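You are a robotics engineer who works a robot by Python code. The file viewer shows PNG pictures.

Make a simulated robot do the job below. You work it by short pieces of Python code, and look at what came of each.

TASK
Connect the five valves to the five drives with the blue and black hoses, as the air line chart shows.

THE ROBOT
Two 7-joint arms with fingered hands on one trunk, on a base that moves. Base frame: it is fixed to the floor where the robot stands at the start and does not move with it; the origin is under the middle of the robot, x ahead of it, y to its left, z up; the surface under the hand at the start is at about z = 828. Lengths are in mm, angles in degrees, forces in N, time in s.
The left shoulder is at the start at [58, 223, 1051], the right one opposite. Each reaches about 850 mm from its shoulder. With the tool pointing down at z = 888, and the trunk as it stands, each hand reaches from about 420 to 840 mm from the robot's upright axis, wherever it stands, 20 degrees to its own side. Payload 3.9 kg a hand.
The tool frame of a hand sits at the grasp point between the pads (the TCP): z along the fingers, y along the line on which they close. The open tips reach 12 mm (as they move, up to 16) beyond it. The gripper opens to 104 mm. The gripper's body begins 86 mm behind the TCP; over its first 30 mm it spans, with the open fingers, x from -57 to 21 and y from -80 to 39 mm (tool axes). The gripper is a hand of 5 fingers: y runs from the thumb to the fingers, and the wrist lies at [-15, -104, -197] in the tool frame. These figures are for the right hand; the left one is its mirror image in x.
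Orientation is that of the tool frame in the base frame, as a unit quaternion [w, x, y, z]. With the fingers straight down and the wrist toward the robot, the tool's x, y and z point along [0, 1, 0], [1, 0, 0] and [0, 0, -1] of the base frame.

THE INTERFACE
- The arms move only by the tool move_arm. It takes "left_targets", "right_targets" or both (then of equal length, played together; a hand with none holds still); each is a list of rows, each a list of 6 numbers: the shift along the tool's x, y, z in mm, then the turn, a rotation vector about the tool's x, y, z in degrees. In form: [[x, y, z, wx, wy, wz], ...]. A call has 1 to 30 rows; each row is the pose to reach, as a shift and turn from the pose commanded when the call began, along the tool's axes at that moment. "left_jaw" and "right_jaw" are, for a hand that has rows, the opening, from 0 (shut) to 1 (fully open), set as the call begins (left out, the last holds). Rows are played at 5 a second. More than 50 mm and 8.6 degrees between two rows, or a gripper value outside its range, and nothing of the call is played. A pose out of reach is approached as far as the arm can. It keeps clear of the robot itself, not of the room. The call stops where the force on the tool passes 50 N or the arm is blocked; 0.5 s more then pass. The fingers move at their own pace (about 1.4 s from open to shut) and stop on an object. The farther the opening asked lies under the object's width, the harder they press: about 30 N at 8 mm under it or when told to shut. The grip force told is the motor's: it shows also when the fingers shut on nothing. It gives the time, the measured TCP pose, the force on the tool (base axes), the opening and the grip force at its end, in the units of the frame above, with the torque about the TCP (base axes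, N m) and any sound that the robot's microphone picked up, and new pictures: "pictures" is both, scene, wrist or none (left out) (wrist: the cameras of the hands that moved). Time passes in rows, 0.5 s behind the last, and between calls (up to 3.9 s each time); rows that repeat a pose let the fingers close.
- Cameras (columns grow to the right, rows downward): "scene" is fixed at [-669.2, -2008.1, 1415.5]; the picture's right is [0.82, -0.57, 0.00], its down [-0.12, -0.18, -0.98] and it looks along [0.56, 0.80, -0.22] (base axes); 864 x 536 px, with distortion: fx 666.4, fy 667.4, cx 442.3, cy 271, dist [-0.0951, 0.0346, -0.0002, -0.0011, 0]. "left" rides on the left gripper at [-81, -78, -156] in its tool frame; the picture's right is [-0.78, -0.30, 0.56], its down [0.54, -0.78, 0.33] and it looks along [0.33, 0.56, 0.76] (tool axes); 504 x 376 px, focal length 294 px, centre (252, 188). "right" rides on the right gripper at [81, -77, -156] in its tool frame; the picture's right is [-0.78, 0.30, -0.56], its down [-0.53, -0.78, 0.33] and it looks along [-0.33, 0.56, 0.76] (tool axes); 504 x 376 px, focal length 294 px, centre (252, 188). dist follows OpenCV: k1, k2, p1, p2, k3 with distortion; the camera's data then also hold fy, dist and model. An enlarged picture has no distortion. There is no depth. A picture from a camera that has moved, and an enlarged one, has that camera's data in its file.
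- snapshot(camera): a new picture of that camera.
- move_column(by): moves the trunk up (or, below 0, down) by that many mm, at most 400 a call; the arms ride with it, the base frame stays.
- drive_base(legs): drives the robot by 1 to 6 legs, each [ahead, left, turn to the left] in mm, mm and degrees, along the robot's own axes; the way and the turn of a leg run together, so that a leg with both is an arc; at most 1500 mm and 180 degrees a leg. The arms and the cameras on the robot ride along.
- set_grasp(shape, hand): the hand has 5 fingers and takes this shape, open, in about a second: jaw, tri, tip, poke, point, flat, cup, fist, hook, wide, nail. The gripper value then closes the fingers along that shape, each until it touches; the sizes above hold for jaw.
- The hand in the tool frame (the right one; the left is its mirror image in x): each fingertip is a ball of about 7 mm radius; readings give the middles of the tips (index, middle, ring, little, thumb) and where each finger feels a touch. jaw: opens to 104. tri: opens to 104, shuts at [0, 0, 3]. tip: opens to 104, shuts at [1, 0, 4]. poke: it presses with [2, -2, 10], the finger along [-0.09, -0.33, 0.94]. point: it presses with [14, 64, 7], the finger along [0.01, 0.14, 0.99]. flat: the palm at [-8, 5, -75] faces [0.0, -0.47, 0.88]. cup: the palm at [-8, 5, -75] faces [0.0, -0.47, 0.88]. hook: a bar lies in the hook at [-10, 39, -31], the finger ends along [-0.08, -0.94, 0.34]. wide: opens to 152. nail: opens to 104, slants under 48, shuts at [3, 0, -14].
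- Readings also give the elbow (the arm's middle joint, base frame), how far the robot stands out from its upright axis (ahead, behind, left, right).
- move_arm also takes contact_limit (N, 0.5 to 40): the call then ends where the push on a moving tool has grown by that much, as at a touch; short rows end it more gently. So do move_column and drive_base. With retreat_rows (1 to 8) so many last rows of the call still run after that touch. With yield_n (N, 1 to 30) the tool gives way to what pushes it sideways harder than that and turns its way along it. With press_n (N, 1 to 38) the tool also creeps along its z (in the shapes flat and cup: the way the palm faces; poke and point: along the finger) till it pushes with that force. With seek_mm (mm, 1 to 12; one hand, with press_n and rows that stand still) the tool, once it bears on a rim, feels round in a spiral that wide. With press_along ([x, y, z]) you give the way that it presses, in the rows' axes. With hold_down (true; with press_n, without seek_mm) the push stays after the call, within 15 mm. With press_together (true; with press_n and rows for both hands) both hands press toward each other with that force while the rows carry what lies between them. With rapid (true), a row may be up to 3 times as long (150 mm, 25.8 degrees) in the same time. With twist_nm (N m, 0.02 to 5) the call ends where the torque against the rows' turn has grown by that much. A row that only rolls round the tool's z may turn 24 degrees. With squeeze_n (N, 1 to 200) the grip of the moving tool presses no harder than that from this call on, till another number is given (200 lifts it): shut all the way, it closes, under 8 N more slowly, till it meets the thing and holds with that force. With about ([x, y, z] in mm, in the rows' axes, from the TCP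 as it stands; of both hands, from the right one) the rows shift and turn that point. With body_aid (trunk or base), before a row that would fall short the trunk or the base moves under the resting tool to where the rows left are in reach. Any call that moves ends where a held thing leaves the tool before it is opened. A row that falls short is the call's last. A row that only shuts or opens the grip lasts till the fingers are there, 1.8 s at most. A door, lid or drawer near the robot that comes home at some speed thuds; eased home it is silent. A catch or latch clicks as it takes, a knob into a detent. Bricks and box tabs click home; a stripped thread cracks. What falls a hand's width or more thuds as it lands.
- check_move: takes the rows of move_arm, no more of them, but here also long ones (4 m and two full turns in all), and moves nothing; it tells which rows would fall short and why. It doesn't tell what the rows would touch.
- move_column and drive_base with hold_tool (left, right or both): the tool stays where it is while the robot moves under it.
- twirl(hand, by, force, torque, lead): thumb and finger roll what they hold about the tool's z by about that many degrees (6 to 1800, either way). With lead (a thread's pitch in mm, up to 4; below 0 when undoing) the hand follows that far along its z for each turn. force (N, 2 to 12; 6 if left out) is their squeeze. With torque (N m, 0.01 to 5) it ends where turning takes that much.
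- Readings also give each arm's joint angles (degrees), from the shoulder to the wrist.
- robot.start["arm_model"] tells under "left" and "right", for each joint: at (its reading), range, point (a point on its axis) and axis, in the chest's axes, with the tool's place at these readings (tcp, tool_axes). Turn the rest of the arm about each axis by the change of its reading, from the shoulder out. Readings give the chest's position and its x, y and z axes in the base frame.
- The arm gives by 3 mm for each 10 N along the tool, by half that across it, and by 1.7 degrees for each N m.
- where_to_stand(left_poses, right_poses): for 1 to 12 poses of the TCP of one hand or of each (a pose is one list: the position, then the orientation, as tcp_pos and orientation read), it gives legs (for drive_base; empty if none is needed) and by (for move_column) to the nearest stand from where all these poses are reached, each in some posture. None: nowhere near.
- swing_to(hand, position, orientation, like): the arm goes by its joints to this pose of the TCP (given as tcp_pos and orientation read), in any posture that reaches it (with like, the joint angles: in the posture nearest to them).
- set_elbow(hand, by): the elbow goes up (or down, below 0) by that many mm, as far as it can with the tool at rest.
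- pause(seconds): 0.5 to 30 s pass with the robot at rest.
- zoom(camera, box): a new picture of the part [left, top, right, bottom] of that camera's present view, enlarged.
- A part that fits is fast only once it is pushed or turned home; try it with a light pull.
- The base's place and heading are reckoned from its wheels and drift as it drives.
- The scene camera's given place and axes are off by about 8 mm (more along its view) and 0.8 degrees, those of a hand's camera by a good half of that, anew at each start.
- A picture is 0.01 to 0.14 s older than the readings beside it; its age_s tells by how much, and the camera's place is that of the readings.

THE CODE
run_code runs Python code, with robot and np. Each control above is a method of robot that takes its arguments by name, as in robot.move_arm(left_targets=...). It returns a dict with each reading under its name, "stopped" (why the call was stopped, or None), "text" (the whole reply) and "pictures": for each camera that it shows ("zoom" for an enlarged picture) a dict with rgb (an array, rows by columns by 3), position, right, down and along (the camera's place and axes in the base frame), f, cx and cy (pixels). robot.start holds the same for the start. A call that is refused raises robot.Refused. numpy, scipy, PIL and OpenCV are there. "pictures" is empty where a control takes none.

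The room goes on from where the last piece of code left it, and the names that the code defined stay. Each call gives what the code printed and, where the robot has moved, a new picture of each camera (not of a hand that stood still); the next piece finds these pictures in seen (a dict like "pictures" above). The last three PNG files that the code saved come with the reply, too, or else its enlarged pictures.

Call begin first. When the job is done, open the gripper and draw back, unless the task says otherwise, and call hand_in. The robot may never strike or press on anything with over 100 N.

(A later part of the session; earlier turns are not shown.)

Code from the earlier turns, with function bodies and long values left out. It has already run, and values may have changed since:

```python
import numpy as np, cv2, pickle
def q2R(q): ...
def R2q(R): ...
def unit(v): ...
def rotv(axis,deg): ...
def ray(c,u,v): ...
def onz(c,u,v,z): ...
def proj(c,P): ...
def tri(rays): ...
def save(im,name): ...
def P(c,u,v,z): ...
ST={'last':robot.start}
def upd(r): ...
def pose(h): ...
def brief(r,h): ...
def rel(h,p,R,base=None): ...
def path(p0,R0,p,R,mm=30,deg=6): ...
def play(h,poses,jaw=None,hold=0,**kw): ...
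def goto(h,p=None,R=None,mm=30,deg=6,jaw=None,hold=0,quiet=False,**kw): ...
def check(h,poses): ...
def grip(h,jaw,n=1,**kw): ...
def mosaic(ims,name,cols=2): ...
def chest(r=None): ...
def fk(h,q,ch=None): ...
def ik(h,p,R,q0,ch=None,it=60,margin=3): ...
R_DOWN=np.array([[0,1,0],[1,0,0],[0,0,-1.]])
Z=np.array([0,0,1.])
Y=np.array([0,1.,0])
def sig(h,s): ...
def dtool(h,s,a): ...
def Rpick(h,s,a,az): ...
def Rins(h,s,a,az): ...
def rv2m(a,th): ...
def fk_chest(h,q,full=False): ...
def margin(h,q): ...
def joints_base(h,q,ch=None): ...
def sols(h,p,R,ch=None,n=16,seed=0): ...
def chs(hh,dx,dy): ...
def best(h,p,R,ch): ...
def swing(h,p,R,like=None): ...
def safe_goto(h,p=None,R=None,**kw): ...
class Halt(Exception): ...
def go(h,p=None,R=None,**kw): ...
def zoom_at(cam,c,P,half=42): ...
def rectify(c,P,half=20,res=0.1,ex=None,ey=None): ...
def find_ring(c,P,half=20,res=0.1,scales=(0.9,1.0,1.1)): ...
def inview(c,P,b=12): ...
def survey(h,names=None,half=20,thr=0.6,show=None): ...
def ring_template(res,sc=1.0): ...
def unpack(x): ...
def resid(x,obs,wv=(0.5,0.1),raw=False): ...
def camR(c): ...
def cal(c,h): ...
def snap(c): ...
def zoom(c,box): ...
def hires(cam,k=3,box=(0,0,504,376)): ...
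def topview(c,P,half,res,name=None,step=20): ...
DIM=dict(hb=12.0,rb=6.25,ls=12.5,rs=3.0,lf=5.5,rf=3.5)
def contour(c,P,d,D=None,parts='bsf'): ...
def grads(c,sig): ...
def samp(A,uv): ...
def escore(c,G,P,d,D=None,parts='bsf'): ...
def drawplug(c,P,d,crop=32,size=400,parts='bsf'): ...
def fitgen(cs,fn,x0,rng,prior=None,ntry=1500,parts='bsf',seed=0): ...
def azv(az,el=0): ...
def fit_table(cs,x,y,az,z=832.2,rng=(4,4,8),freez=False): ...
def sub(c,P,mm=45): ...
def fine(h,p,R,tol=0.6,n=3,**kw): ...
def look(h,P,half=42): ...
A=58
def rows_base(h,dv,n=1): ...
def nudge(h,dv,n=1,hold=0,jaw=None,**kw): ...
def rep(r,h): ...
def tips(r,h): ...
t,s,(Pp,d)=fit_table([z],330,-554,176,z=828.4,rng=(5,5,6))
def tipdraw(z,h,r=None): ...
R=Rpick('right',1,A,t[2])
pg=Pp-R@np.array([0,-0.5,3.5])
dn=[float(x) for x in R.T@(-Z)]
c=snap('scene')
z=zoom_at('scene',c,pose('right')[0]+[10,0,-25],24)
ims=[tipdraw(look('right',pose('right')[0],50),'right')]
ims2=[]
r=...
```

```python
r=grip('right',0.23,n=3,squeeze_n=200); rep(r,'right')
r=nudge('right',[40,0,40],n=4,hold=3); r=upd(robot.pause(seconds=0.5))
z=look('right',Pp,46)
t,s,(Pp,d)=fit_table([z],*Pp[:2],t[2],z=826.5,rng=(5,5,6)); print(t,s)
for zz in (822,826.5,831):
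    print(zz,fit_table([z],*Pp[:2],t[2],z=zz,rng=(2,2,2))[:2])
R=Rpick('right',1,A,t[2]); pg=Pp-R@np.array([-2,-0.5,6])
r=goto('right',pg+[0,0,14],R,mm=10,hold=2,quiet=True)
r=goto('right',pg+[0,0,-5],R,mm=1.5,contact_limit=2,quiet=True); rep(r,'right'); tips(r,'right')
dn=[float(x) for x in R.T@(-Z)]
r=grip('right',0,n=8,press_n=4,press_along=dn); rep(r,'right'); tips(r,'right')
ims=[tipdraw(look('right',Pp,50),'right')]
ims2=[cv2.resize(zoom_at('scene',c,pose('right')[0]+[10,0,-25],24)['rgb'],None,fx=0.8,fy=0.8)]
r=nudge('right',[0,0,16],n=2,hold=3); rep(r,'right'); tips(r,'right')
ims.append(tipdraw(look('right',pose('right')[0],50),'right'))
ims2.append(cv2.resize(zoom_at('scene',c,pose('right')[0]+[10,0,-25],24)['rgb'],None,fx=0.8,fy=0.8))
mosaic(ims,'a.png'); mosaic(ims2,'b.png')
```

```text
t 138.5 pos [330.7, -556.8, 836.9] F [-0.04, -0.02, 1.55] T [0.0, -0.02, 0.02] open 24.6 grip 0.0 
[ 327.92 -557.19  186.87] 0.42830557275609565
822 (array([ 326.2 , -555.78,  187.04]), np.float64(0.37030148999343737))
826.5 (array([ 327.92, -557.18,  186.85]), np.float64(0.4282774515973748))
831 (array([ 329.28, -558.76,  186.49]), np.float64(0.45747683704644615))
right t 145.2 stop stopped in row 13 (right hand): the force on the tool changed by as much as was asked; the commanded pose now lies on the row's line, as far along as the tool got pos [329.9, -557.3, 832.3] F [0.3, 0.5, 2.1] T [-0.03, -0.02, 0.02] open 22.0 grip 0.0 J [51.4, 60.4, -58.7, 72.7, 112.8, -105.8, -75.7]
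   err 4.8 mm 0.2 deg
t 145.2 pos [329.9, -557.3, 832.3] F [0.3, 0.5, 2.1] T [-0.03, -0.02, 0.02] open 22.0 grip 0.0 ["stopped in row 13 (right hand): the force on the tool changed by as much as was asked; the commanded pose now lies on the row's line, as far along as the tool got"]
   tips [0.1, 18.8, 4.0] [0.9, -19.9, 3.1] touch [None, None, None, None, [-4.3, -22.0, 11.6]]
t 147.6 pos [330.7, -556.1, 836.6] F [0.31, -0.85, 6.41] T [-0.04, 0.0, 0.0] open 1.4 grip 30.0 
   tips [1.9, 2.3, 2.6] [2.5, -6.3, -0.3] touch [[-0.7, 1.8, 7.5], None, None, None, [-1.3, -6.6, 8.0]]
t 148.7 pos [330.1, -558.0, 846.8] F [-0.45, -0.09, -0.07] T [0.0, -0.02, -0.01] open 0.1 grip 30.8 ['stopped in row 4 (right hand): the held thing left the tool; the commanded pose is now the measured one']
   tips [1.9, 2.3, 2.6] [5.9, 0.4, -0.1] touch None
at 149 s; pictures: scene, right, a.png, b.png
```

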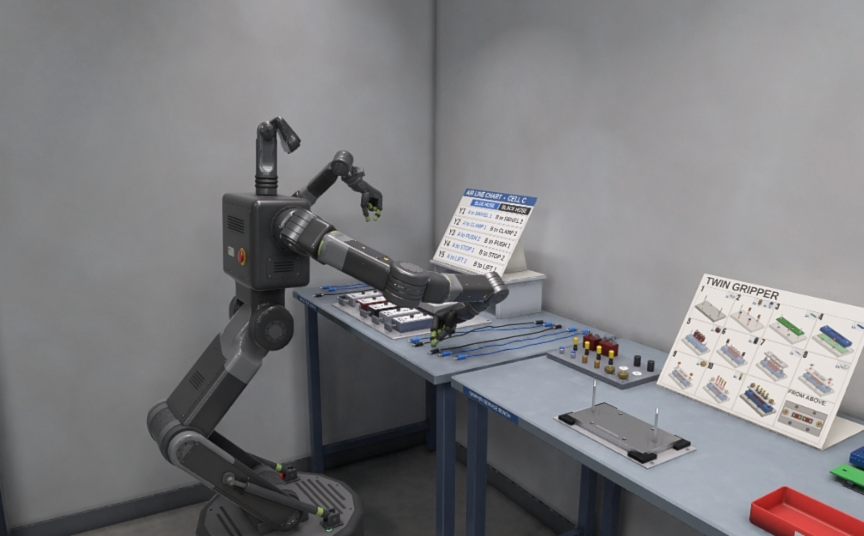

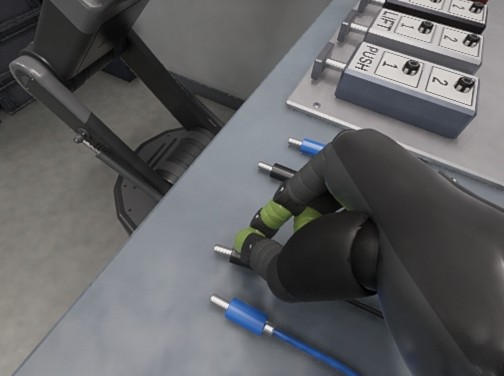

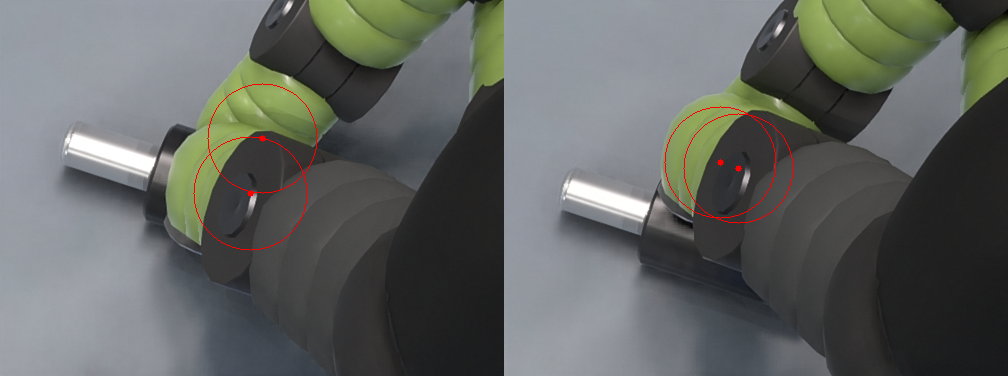

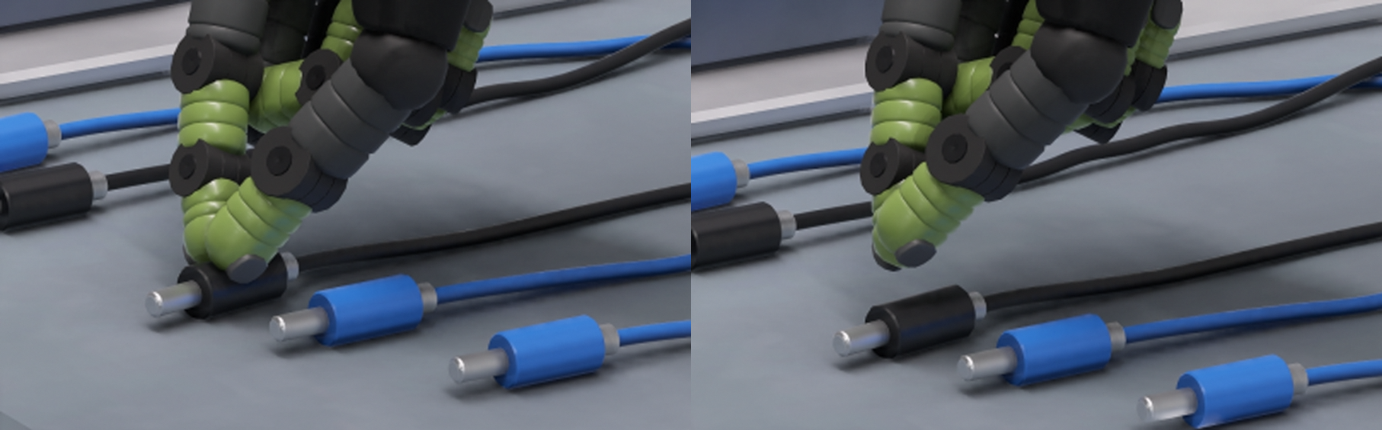

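```python
r=grip('right',0.23,n=1)
go('right',[380,-560,960],R,quiet=True)
Rs=rotv(Z,-35)@R_DOWN
Rs=rotv(Rs[:,1],-13)@Rs if (rotv(Rs[:,1],-13)@Rs)[2,0]<0 else rotv(Rs[:,1],13)@Rs
print(Rs)
go('right',[520,-560,980],Rs)
c=snap('scene'); ims=[]
for sh in ('tip','nail','jaw'):
    upd(robot.set_grasp(shape=sh,hand='right'))
    for j in (0.24,0.1):
        r=grip('right',j,n=2); print(sh,r['right_opening'],r['right_fingertips'])
        ims.append(cv2.resize(zoom_at('scene',c,pose('right')[0]+[10,0,-12],22)['rgb'],None,fx=0.8,fy=0.8))
mosaic(ims,'a.png',2)
```

```text
[[ 0.56  0.82 -0.13]
 [ 0.8  -0.57 -0.18]
 [-0.22 -0.   -0.97]]
right t 156.6 stop None pos [518.9, -559.2, 980.5] F [0.2, 1.1, -1.2] T [-0.03, 0.0, 0.0] open 23.0 grip 0.0 J [87.0, 58.3, -80.3, 101.1, 48.6, -96.5, 68.5]
   err 1.4 mm 0.4 deg
tip 23.2 [[-0.6, 19.1, 4.4], [-8.7, -3.8, -46.9], [-25.5, -7.2, -55.3], [-36.9, -7.3, -62.7], [-0.3, -20.8, 3.6]]
tip 9.5 [[0.8, 12.1, 4.8], [-8.7, -3.8, -46.9], [-25.5, -7.2, -55.3], [-36.9, -7.3, -62.7], [0.0, -12.8, 2.5]]
nail 23.8 [[3.2, 18.3, -13.6], [-8.2, -4.0, -48.2], [-25.1, -7.1, -56.2], [-36.0, -7.4, -62.1], [1.8, -19.1, -15.6]]
nail 10.2 [[3.9, 11.1, -13.2], [-8.1, -4.1, -46.9], [-25.1, -7.1, -56.2], [-37.3, -7.4, -61.5], [3.5, -13.3, -15.3]]
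jaw 23.7 [[5.7, 19.1, 3.2], [-10.8, 18.6, 4.4], [-27.4, 20.2, 1.2], [-42.9, 21.3, -11.7], [0.0, -19.8, 3.3]]
jaw 10.4 [[6.6, 12.4, 3.9], [-11.1, 12.3, 2.7], [-28.5, 13.0, 1.0], [-41.8, 15.1, -11.7], [0.3, -13.5, 2.8]]
at 170 s; pictures: scene, right, a.png
```

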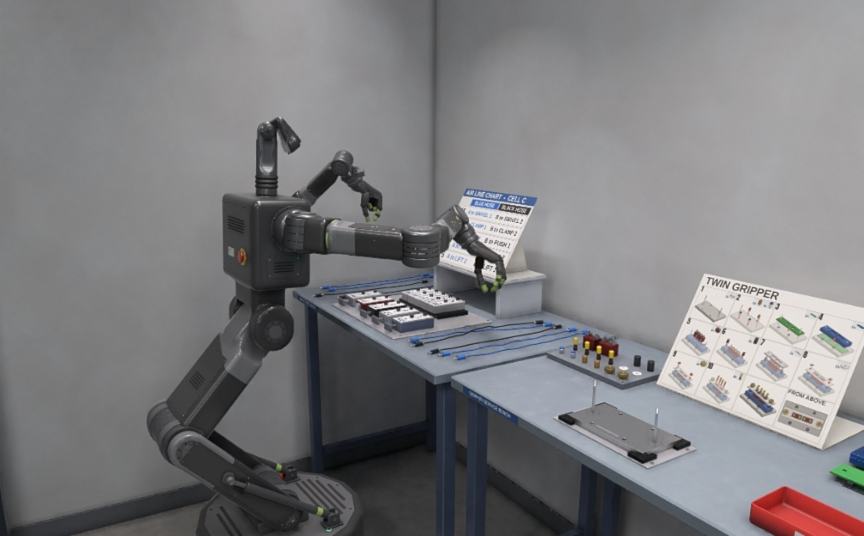

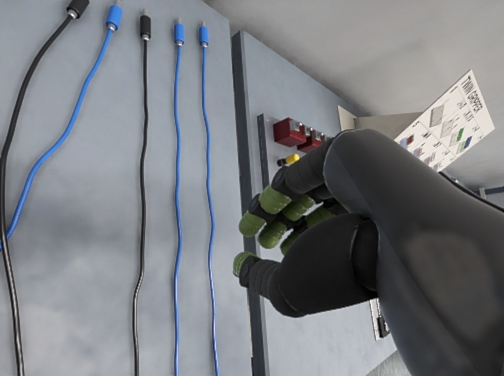

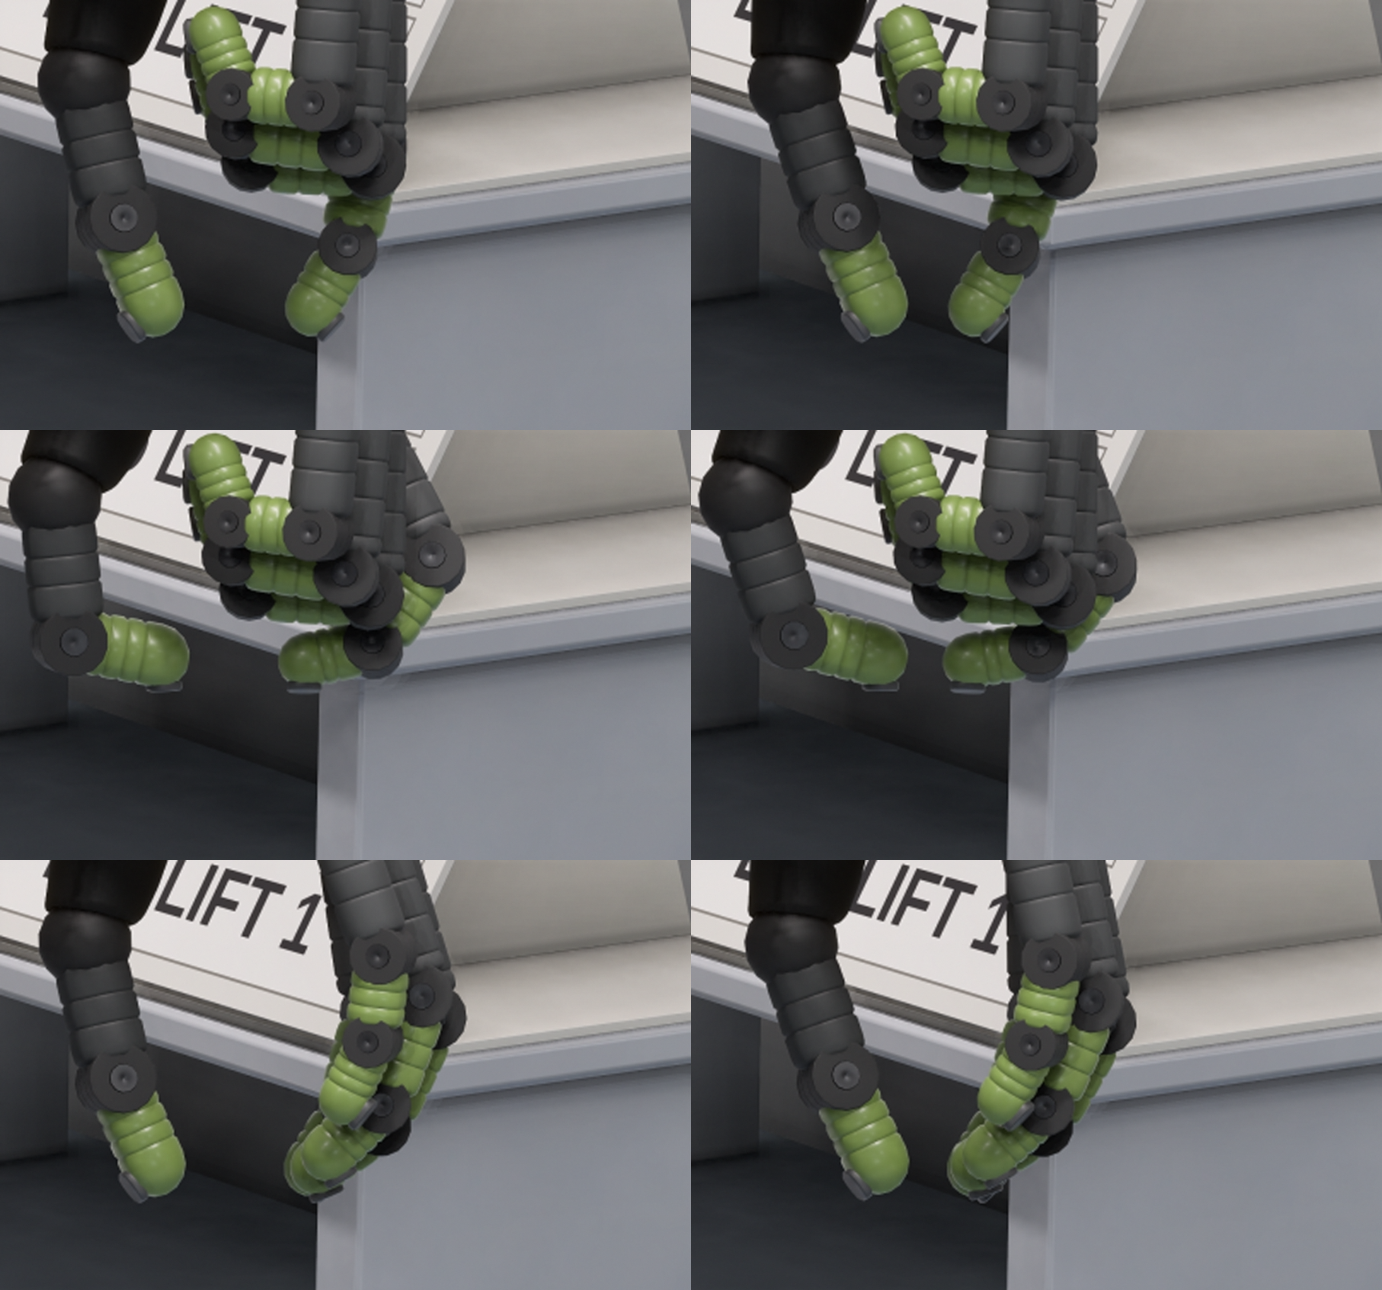

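```python
upd(robot.set_grasp(shape='nail',hand='right'))
A=64; ZP=825.5
R=Rpick('right',1,A,186.9); NB=np.array([2.8,-0.5,-12.5])
go('right',[400,-560,930],R,jaw=0.23)
go('right',Pp-R@NB+[45,0,45],R,hold=3); upd(robot.pause(seconds=0.5))
DIM.update(hb=12.35,rb=6.5,ls=12.6,rs=3.0,lf=5.6,rf=3.6)
z=look('right',Pp,46)
t,s,(Pp,d)=fit_table([z],*Pp[:2],187,z=ZP,rng=(5,5,8)); print(t,s)
save(drawplug(z,Pp,d,size=500),'c.png')
R=Rpick('right',1,A,t[2]); pg=Pp-R@NB
r=goto('right',pg+[0,0,16],R,mm=10,hold=2,quiet=True)
r=goto('right',pg+[0,0,-4],R,mm=1.5,contact_limit=2,quiet=True); rep(r,'right'); tips(r,'right'); print(pg)
ims=[tipdraw(look('right',Pp,50),'right')]
save(zoom_at('scene',c,Pp+[15,0,-15],28)['rgb'],'b.png'); mosaic(ims,'a.png',1)
```

```text
right t 176.2 stop None pos [400.5, -559.6, 929.8] F [0.2, -0.1, 0.5] T [0.0, 0.04, -0.04] open 23.6 grip 0.0 J [77.3, 58.0, -76.2, 64.6, 121.1, -108.9, -76.7]
   err 0.7 mm 0.2 deg
right t 177.5 stop None pos [370.6, -556.0, 857.6] F [0.7, 0.4, -0.3] T [-0.01, 0.0, 0.0] open 23.6 grip 0.1 J [67.7, 61.0, -76.4, 70.1, 119.8, -100.1, -80.2]
   err 1.9 mm 0.2 deg
[ 328.23 -558.45  189.9 ] 0.3398735552789949
right t 181.6 stop stopped in row 7 (right hand): the force on the tool changed by as much as was asked; the commanded pose now lies on the row's line, as far along as the tool got pos [324.4, -559.0, 823.0] F [-1.0, 0.0, 0.9] T [0.0, -0.03, 0.02] open 24.0 grip 0.1 J [61.3, 65.9, -76.7, 78.2, 118.8, -95.2, -83.1]
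   err 14.0 mm 0.1 deg
t 181.6 pos [324.4, -559.0, 823.0] F [-1.0, 0.0, 0.9] T [0.0, -0.03, 0.02] open 24.0 grip 0.1 ["stopped in row 7 (right hand): the force on the tool changed by as much as was asked; the commanded pose now lies on the row's line, as far along as the tool got"]
   tips [2.9, 19.3, -13.1] [2.7, -19.7, -15.7] touch [None, None, None, None, [-1.8, -33.3, -10.8]]
[ 325.22 -558.47  813.04]
at 183 s; pictures: scene, right, c.png, b.png, a.png
```

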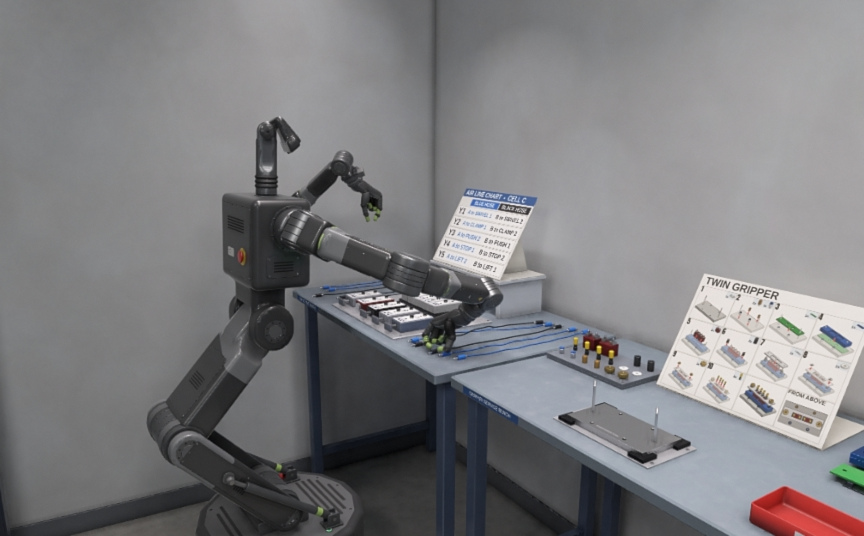

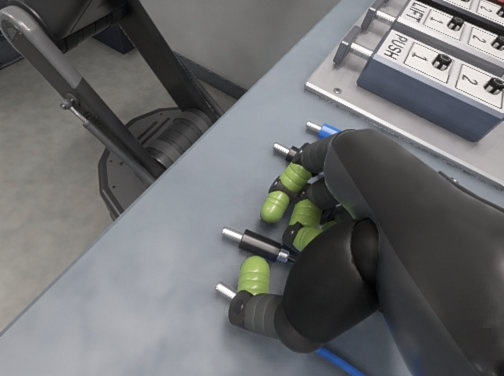

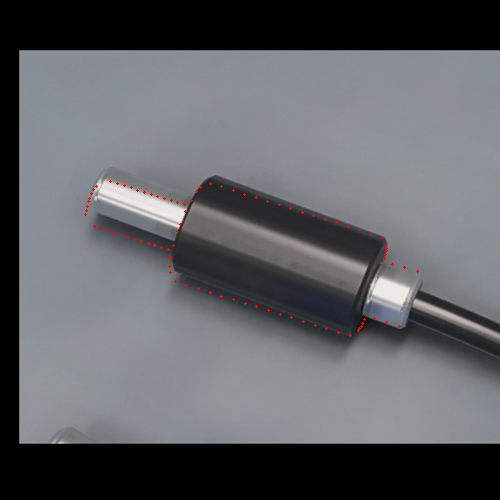

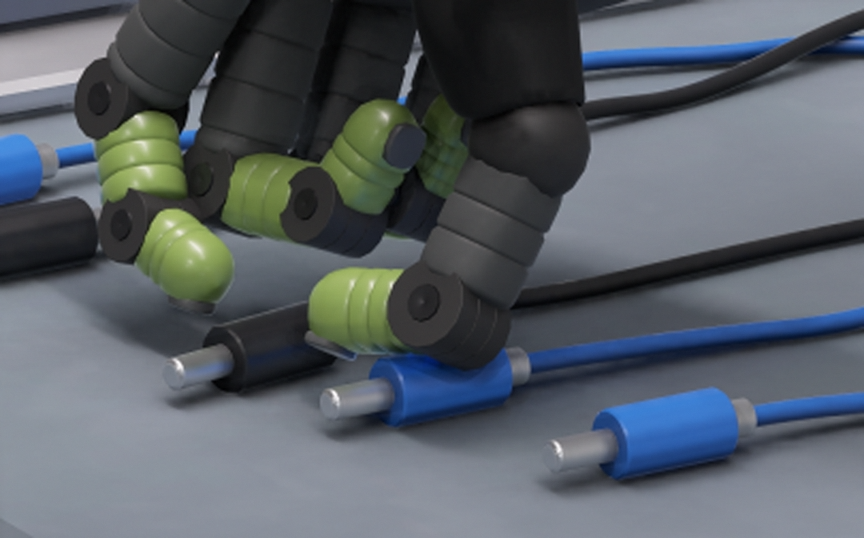

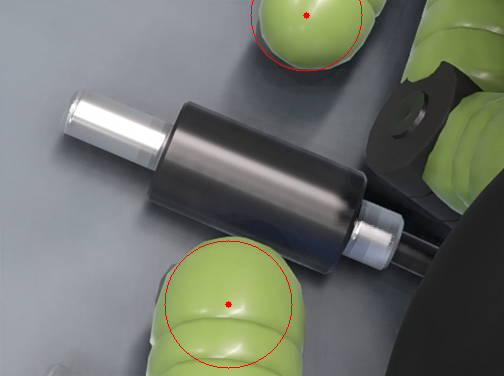

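```python
r=nudge('right',[10,0,45],n=4)
Pp=np.array([358.,-640.,ZP]); R=Rpick('right',1,A,177)
go('right',Pp-R@NB+[45,0,45],R,hold=3); upd(robot.pause(seconds=0.5))
z=look('right',Pp,46)
t,s,(Pp,d)=fit_table([z],*Pp[:2],177,z=ZP,rng=(6,6,6)); print(t,s)
save(drawplug(z,Pp,d,size=500),'c.png')
R=Rpick('right',1,A,t[2]); pg=Pp-R@NB
r=goto('right',pg+[0,0,18],R,mm=10,hold=2,quiet=True)
r=goto('right',pg+[0,0,-4],R,mm=1.5,contact_limit=2,quiet=True); rep(r,'right'); tips(r,'right'); print(pg)
ims=[tipdraw(look('right',Pp,50),'right')]
save(zoom_at('scene',c,Pp+[15,0,-15],28)['rgb'],'b.png'); mosaic(ims,'a.png',1)
```

```text
right t 186.0 stop None pos [400.3, -639.5, 857.6] F [-0.6, 0.2, 0.6] T [-0.01, -0.04, -0.01] open 24.0 grip 0.0 J [69.5, 54.4, -72.5, 39.7, 115.3, -109.4, -91.6]
   err 0.5 mm 0.3 deg
[ 358.32 -639.63  176.44] 0.41148161014025436
right t 191.5 stop stopped in row 13 (right hand): the force on the tool changed by as much as was asked; the commanded pose now lies on the row's line, as far along as the tool got pos [355.7, -639.3, 813.2] F [-0.3, 0.6, 2.0] T [-0.02, 0.02, -0.01] open 24.2 grip 0.2 J [61.0, 62.8, -73.7, 53.5, 120.0, -100.1, -90.7]
   err 4.2 mm 0.2 deg
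t 191.5 pos [355.7, -639.3, 813.2] F [-0.3, 0.6, 2.0] T [-0.02, 0.02, -0.01] open 24.2 grip 0.2 ["stopped in row 13 (right hand): the force on the tool changed by as much as was asked; the commanded pose now lies on the row's line, as far along as the tool got"]
   tips [2.9, 20.1, -12.6] [2.7, -19.7, -15.7] touch [None, None, None, None, [-1.6, -22.4, -7.3]]
[ 355.4  -638.94  813.04]
at 192 s; pictures: scene, right, c.png, b.png, a.png
```

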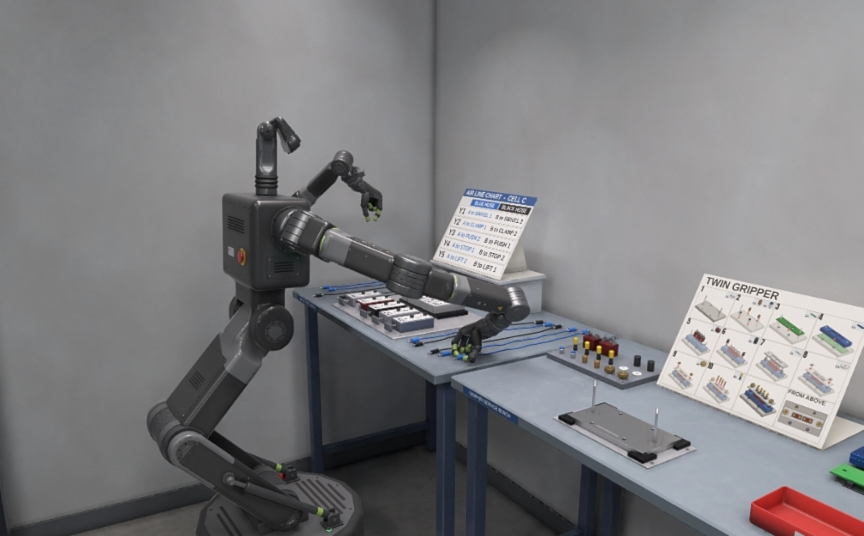

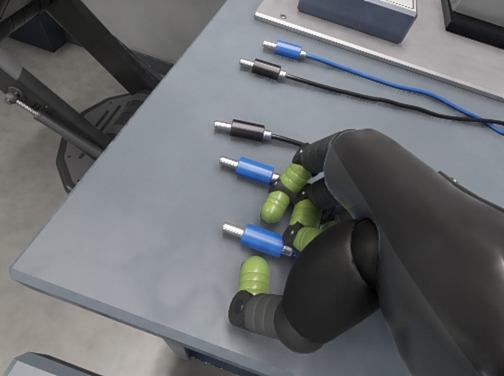

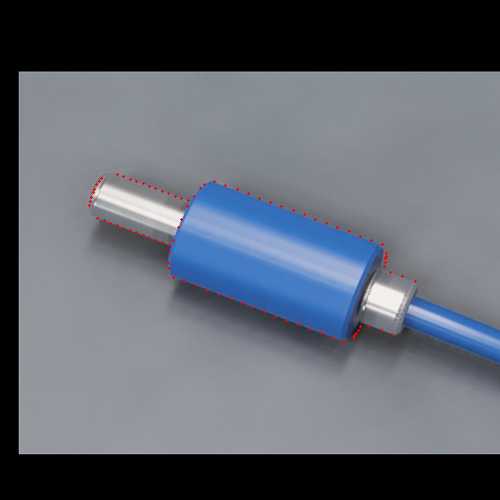

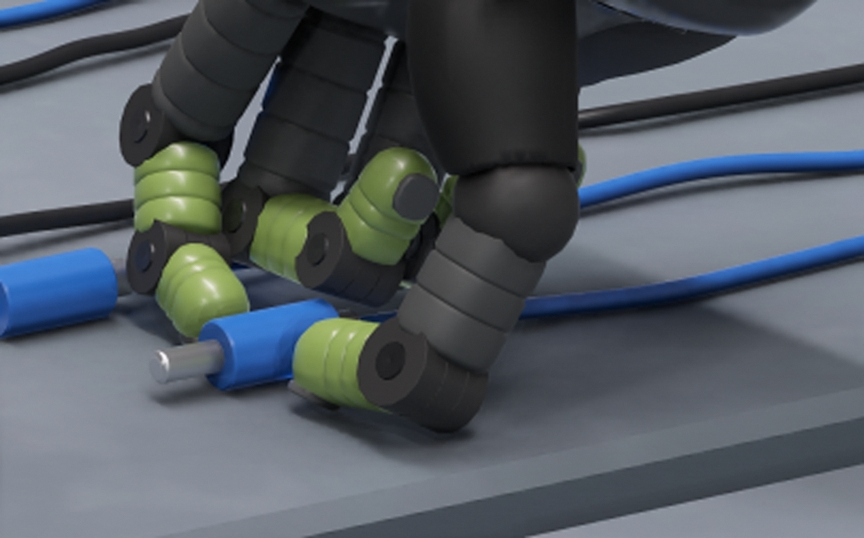

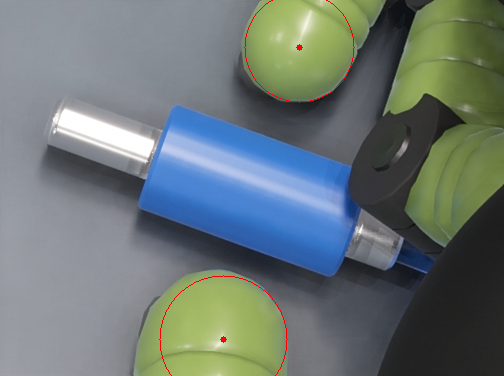

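```python
def sv(P,half=26,k=0.7):
    return cv2.resize(zoom_at('scene',c,np.array(P)+[10,0,-22],half)['rgb'],None,fx=k,fy=k)
dn=[float(x) for x in R.T@(-Z)]
r=grip('right',0,n=8,squeeze_n=5,press_n=3,press_along=dn); rep(r,'right'); tips(r,'right')
ims=[tipdraw(look('right',Pp,50),'right')]; ims2=[sv(Pp)]
r=nudge('right',[0,0,16],n=2,hold=3); rep(r,'right'); tips(r,'right')
p,R=pose('right'); ims.append(tipdraw(look('right',p+R@NB,50),'right')); ims2.append(sv(p+R@NB))
r=upd(robot.pause(seconds=5)); rep(r,'right'); tips(r,'right')
p,R=pose('right'); ims.append(tipdraw(look('right',p+R@NB,50),'right')); ims2.append(sv(p+R@NB))
mosaic(ims,'a.png',3); mosaic(ims2,'b.png',3)
```

```text
t 194.1 pos [356.3, -639.1, 813.2] F [-0.09, 0.0, 2.98] T [0.05, -0.03, 0.05] open 6.8 grip 5.4 
   tips [3.4, 9.3, -13.2] [2.8, -13.5, -14.9] touch [[2.1, 6.8, -12.1], None, None, None, [2.7, -8.5, -13.1]]
t 195.2 pos [355.2, -641.3, 829.3] F [-0.31, 0.04, -0.11] T [-0.04, 0.04, 0.01] open 7.2 grip 3.0 
   tips [3.5, 10.0, -14.1] [2.3, -13.0, -16.1] touch [[2.5, 5.4, -12.8], None, None, None, [3.0, -7.2, -14.0]]
t 200.2 pos [355.2, -641.2, 829.2] F [0.05, -0.02, -0.07] T [0.0, 0.0, 0.02] open 7.2 grip 3.0 
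   tips [3.5, 10.0, -14.1] [2.3, -13.0, -16.1] touch [[3.0, 4.6, -12.8], None, None, None, [2.2, -6.9, -13.7]]
at 200 s; pictures: scene, right, a.png, b.png
```

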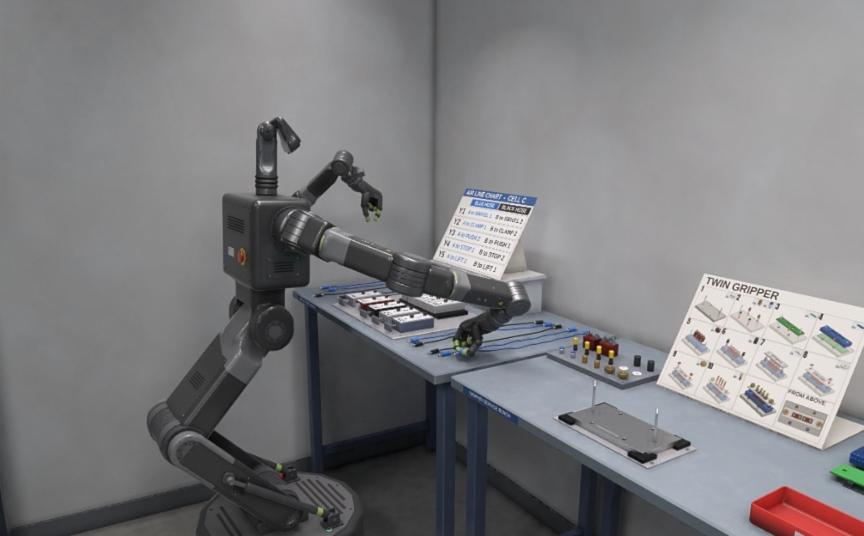

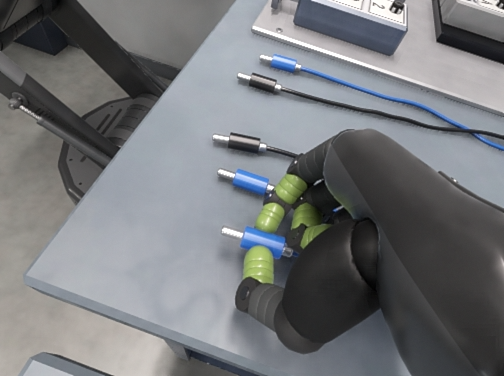

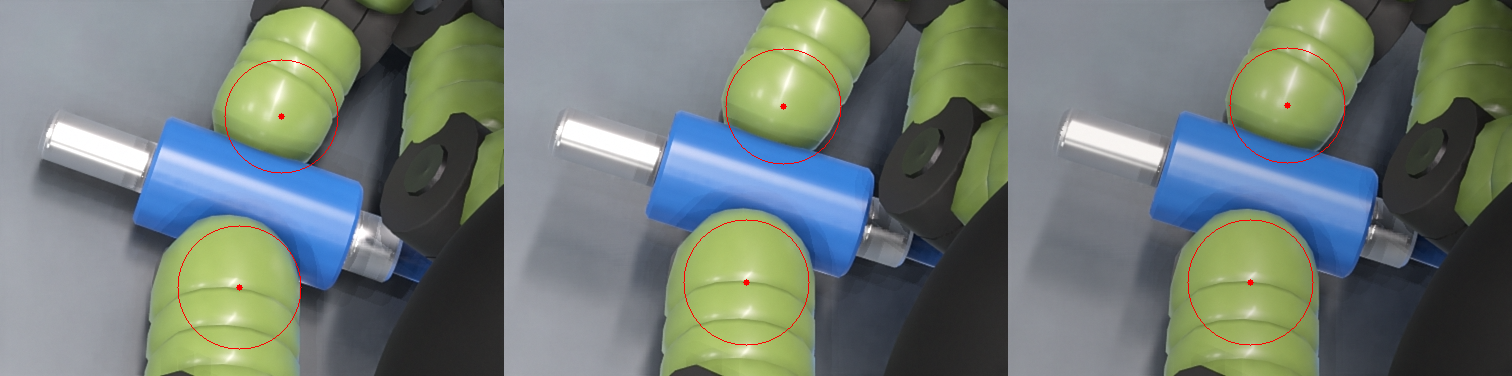

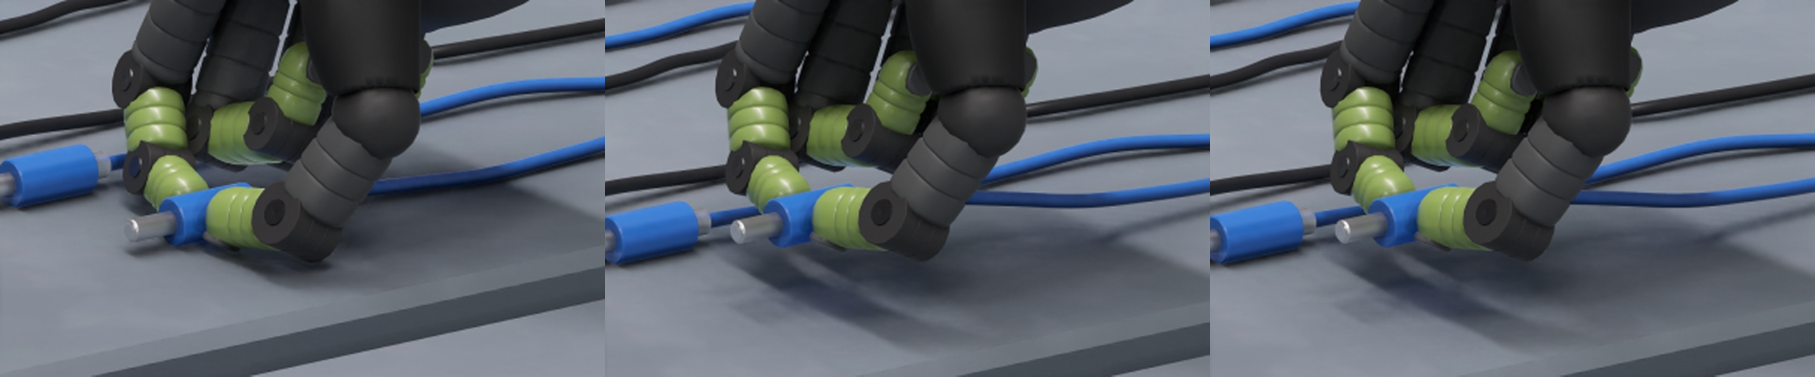

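```python
ims=[];ims2=[]
for f in (8,14,22):
    r=grip('right',0,n=8,squeeze_n=f); rep(r,'right'); tips(r,'right')
    p,R=pose('right'); ims.append(tipdraw(look('right',p+R@NB,50),'right')); ims2.append(sv(p+R@NB))
    if r['right_opening']<4.5: break
mosaic(ims,'a.png',3); mosaic(ims2,'b.png',3)
```

```text
t 201.9 pos [355.2, -641.2, 829.2] F [-0.1, -0.12, -0.18] T [-0.03, 0.0, 0.01] open 7.1 grip 4.0 
   tips [4.5, 9.4, -13.1] [2.9, -12.9, -14.6] touch [[4.1, 5.3, -12.9], None, None, None, [3.4, -8.3, -13.7]]
t 203.6 pos [355.2, -641.2, 829.2] F [0.16, 0.04, -0.11] T [-0.02, 0.01, -0.04] open 6.8 grip 6.2 
   tips [3.7, 8.8, -13.9] [2.9, -12.9, -14.6] touch [[3.8, 4.0, -13.3], None, None, None, [3.1, -7.9, -13.5]]
t 205.3 pos [355.2, -641.2, 829.2] F [-0.23, 0.29, -0.2] T [0.02, -0.01, -0.03] open 6.0 grip 9.7 
   tips [3.7, 8.8, -13.9] [2.9, -12.9, -14.6] touch [[4.1, 4.2, -14.2], None, None, None, [2.9, -6.9, -13.8]]
at 205 s; pictures: scene, a.png, b.png
```

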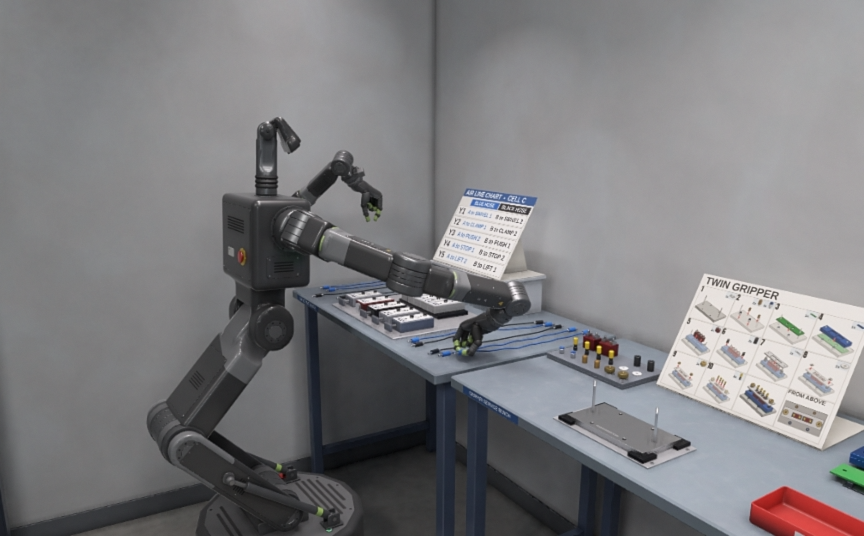

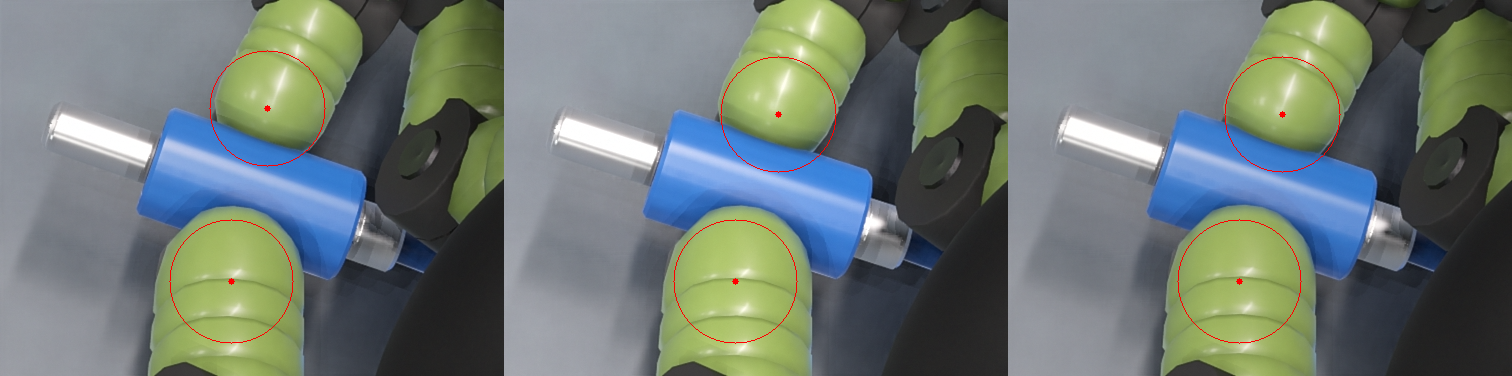

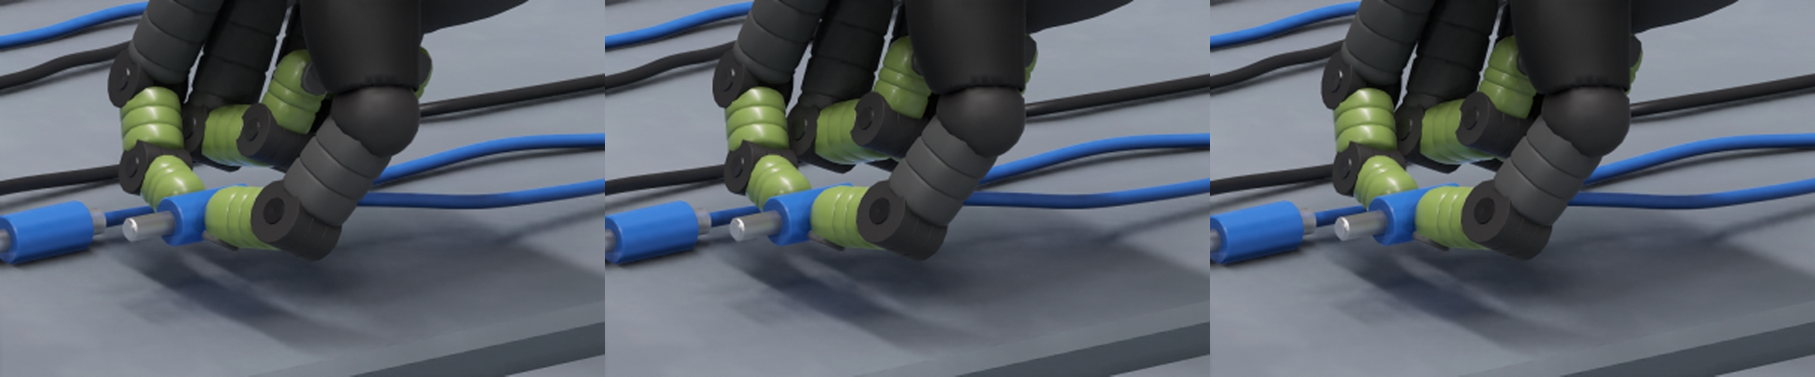

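```python
ims=[];ims2=[]
for f in (32,45):
    r=grip('right',0,n=8,squeeze_n=f); rep(r,'right'); tips(r,'right')
    p,R=pose('right'); ims.append(tipdraw(look('right',p+R@NB,50),'right')); ims2.append(sv(p+R@NB))
    if r['right_opening']<4.5: break
r=upd(robot.pause(seconds=4)); rep(r,'right'); tips(r,'right')
p,R=pose('right'); ims.append(tipdraw(look('right',p+R@NB,50),'right')); ims2.append(sv(p+R@NB))
mosaic(ims,'a.png',3); mosaic(ims2,'b.png',3)
```

```text
t 207.0 pos [355.2, -641.2, 829.2] F [0.0, 0.01, 0.04] T [0.01, 0.01, 0.03] open 5.3 grip 13.7 
   tips [3.7, 8.8, -13.9] [2.3, -12.3, -15.0] touch [[4.2, 4.2, -13.8], None, None, None, [2.9, -8.3, -14.2]]
t 208.7 pos [355.2, -641.2, 829.2] F [0.15, 0.03, -0.22] T [0.03, 0.0, 0.04] open 5.3 grip 13.6 
   tips [3.7, 8.8, -13.9] [2.3, -12.3, -15.0] touch [[3.8, 3.5, -13.6], None, None, None, [2.9, -7.7, -13.2]]
t 212.7 pos [355.2, -641.2, 829.2] F [0.06, 0.0, -0.14] T [0.03, 0.0, -0.01] open 5.3 grip 13.1 
   tips [3.7, 8.8, -13.9] [2.3, -12.3, -15.0] touch [[4.0, 2.7, -14.1], None, None, None, [2.9, -7.9, -13.8]]
at 213 s; pictures: scene, a.png, b.png
```

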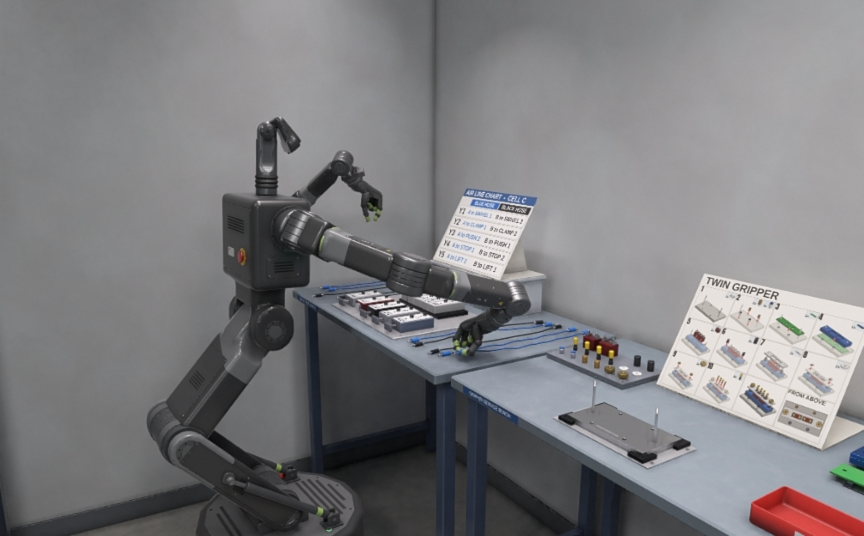

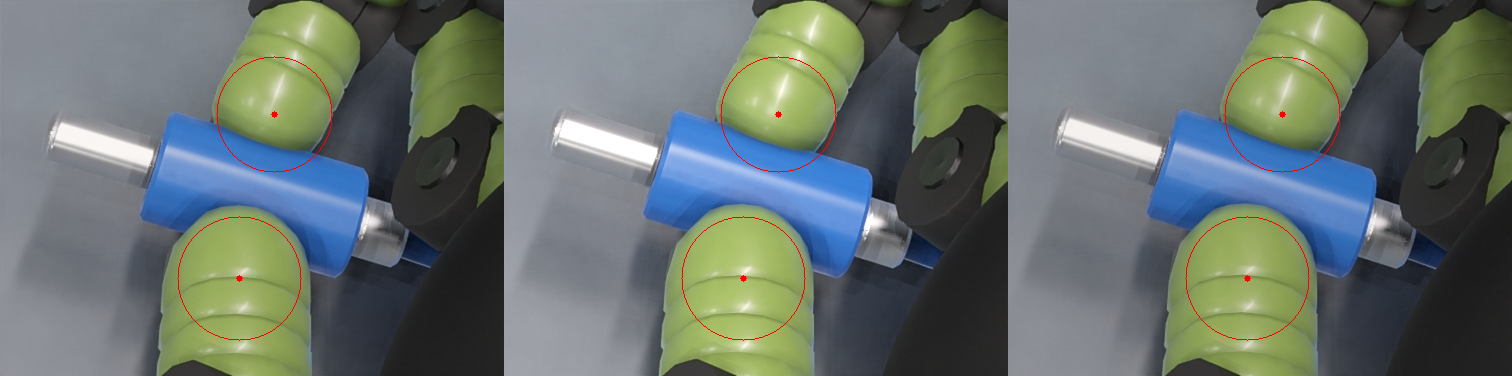

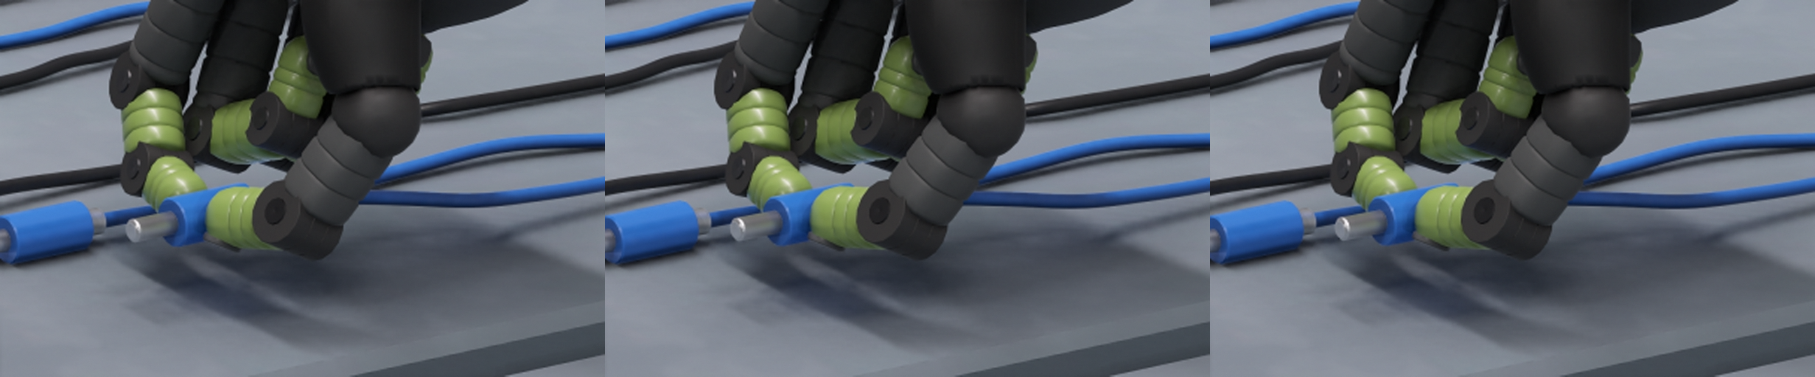

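```python
def tcp_for(Pc,R,off=NB): return np.array(Pc,float)-R@off
def pinch_path(h,Pc,R,off=NB,mm=20,deg=5):
    p0,R0=pose(h); return [(q-Rr@off,Rr) for q,Rr in path(p0+R0@off,R0,Pc,R,mm,deg)]
def pgo(h,Pc,R,off=NB,mm=20,deg=5,hold=1,**kw):
    ps=pinch_path(h,Pc,R,off,mm,deg)
    t=check(h,ps[::max(1,len(ps)//12)]+ps[-1:])
    if 'fall short' in t: print(t.split('\n')[0]); raise Halt('unreachable')
    r=play(h,ps,hold=hold,**kw); rep(r,h); print('   J',r[h+'_joint angles'],'elbow',r[h+'_elbow'])
    if r['stopped'] or 'leant' in r['text']: raise Halt(r['stopped'])
    return r
p,R=pose('right')
pgo('right',[385,-630,930],rotv(Y,-20)@R)
ims=[look('right',pose('right')[0]+pose('right')[1]@NB,50)]
pgo('right',[470,-620,990],Rins('right',1,A,0))
ims.append(look('right',pose('right')[0]+pose('right')[1]@NB,50)); tips(ST['last'],'right')
mosaic(ims,'a.png')
save(zoom('scene',[400,230,620,367])['rgb'],'b.png')
```

```text
t 214.5 pos [386.2, -627.3, 916.6] F [0.8, 0.4, -0.2] T [0.01, 0.01, -0.03] open 5.3 grip 13.6 
   J [64.7, 76.2, -64.1, 75.4, 122.8, -91.7, -87.6] elbow [112.8, -707.2, 1127.4]
t 217.9 pos [482.2, -619.2, 987.6] F [-0.1, 1.6, 0.5] T [0.01, 0.02, 0.02] open 5.3 grip 12.9 
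   J [70.9, 94.7, -83.5, 98.6, 165.0, -34.2, -160.7] elbow [17.3, -723.8, 1170.8]
   tips [4.2, 8.5, -14.0] [3.4, -13.1, -14.9] touch [[4.1, 4.0, -13.7], None, None, None, [2.6, -7.9, -14.0]]
at 218 s; pictures: scene, right, a.png, b.png
```

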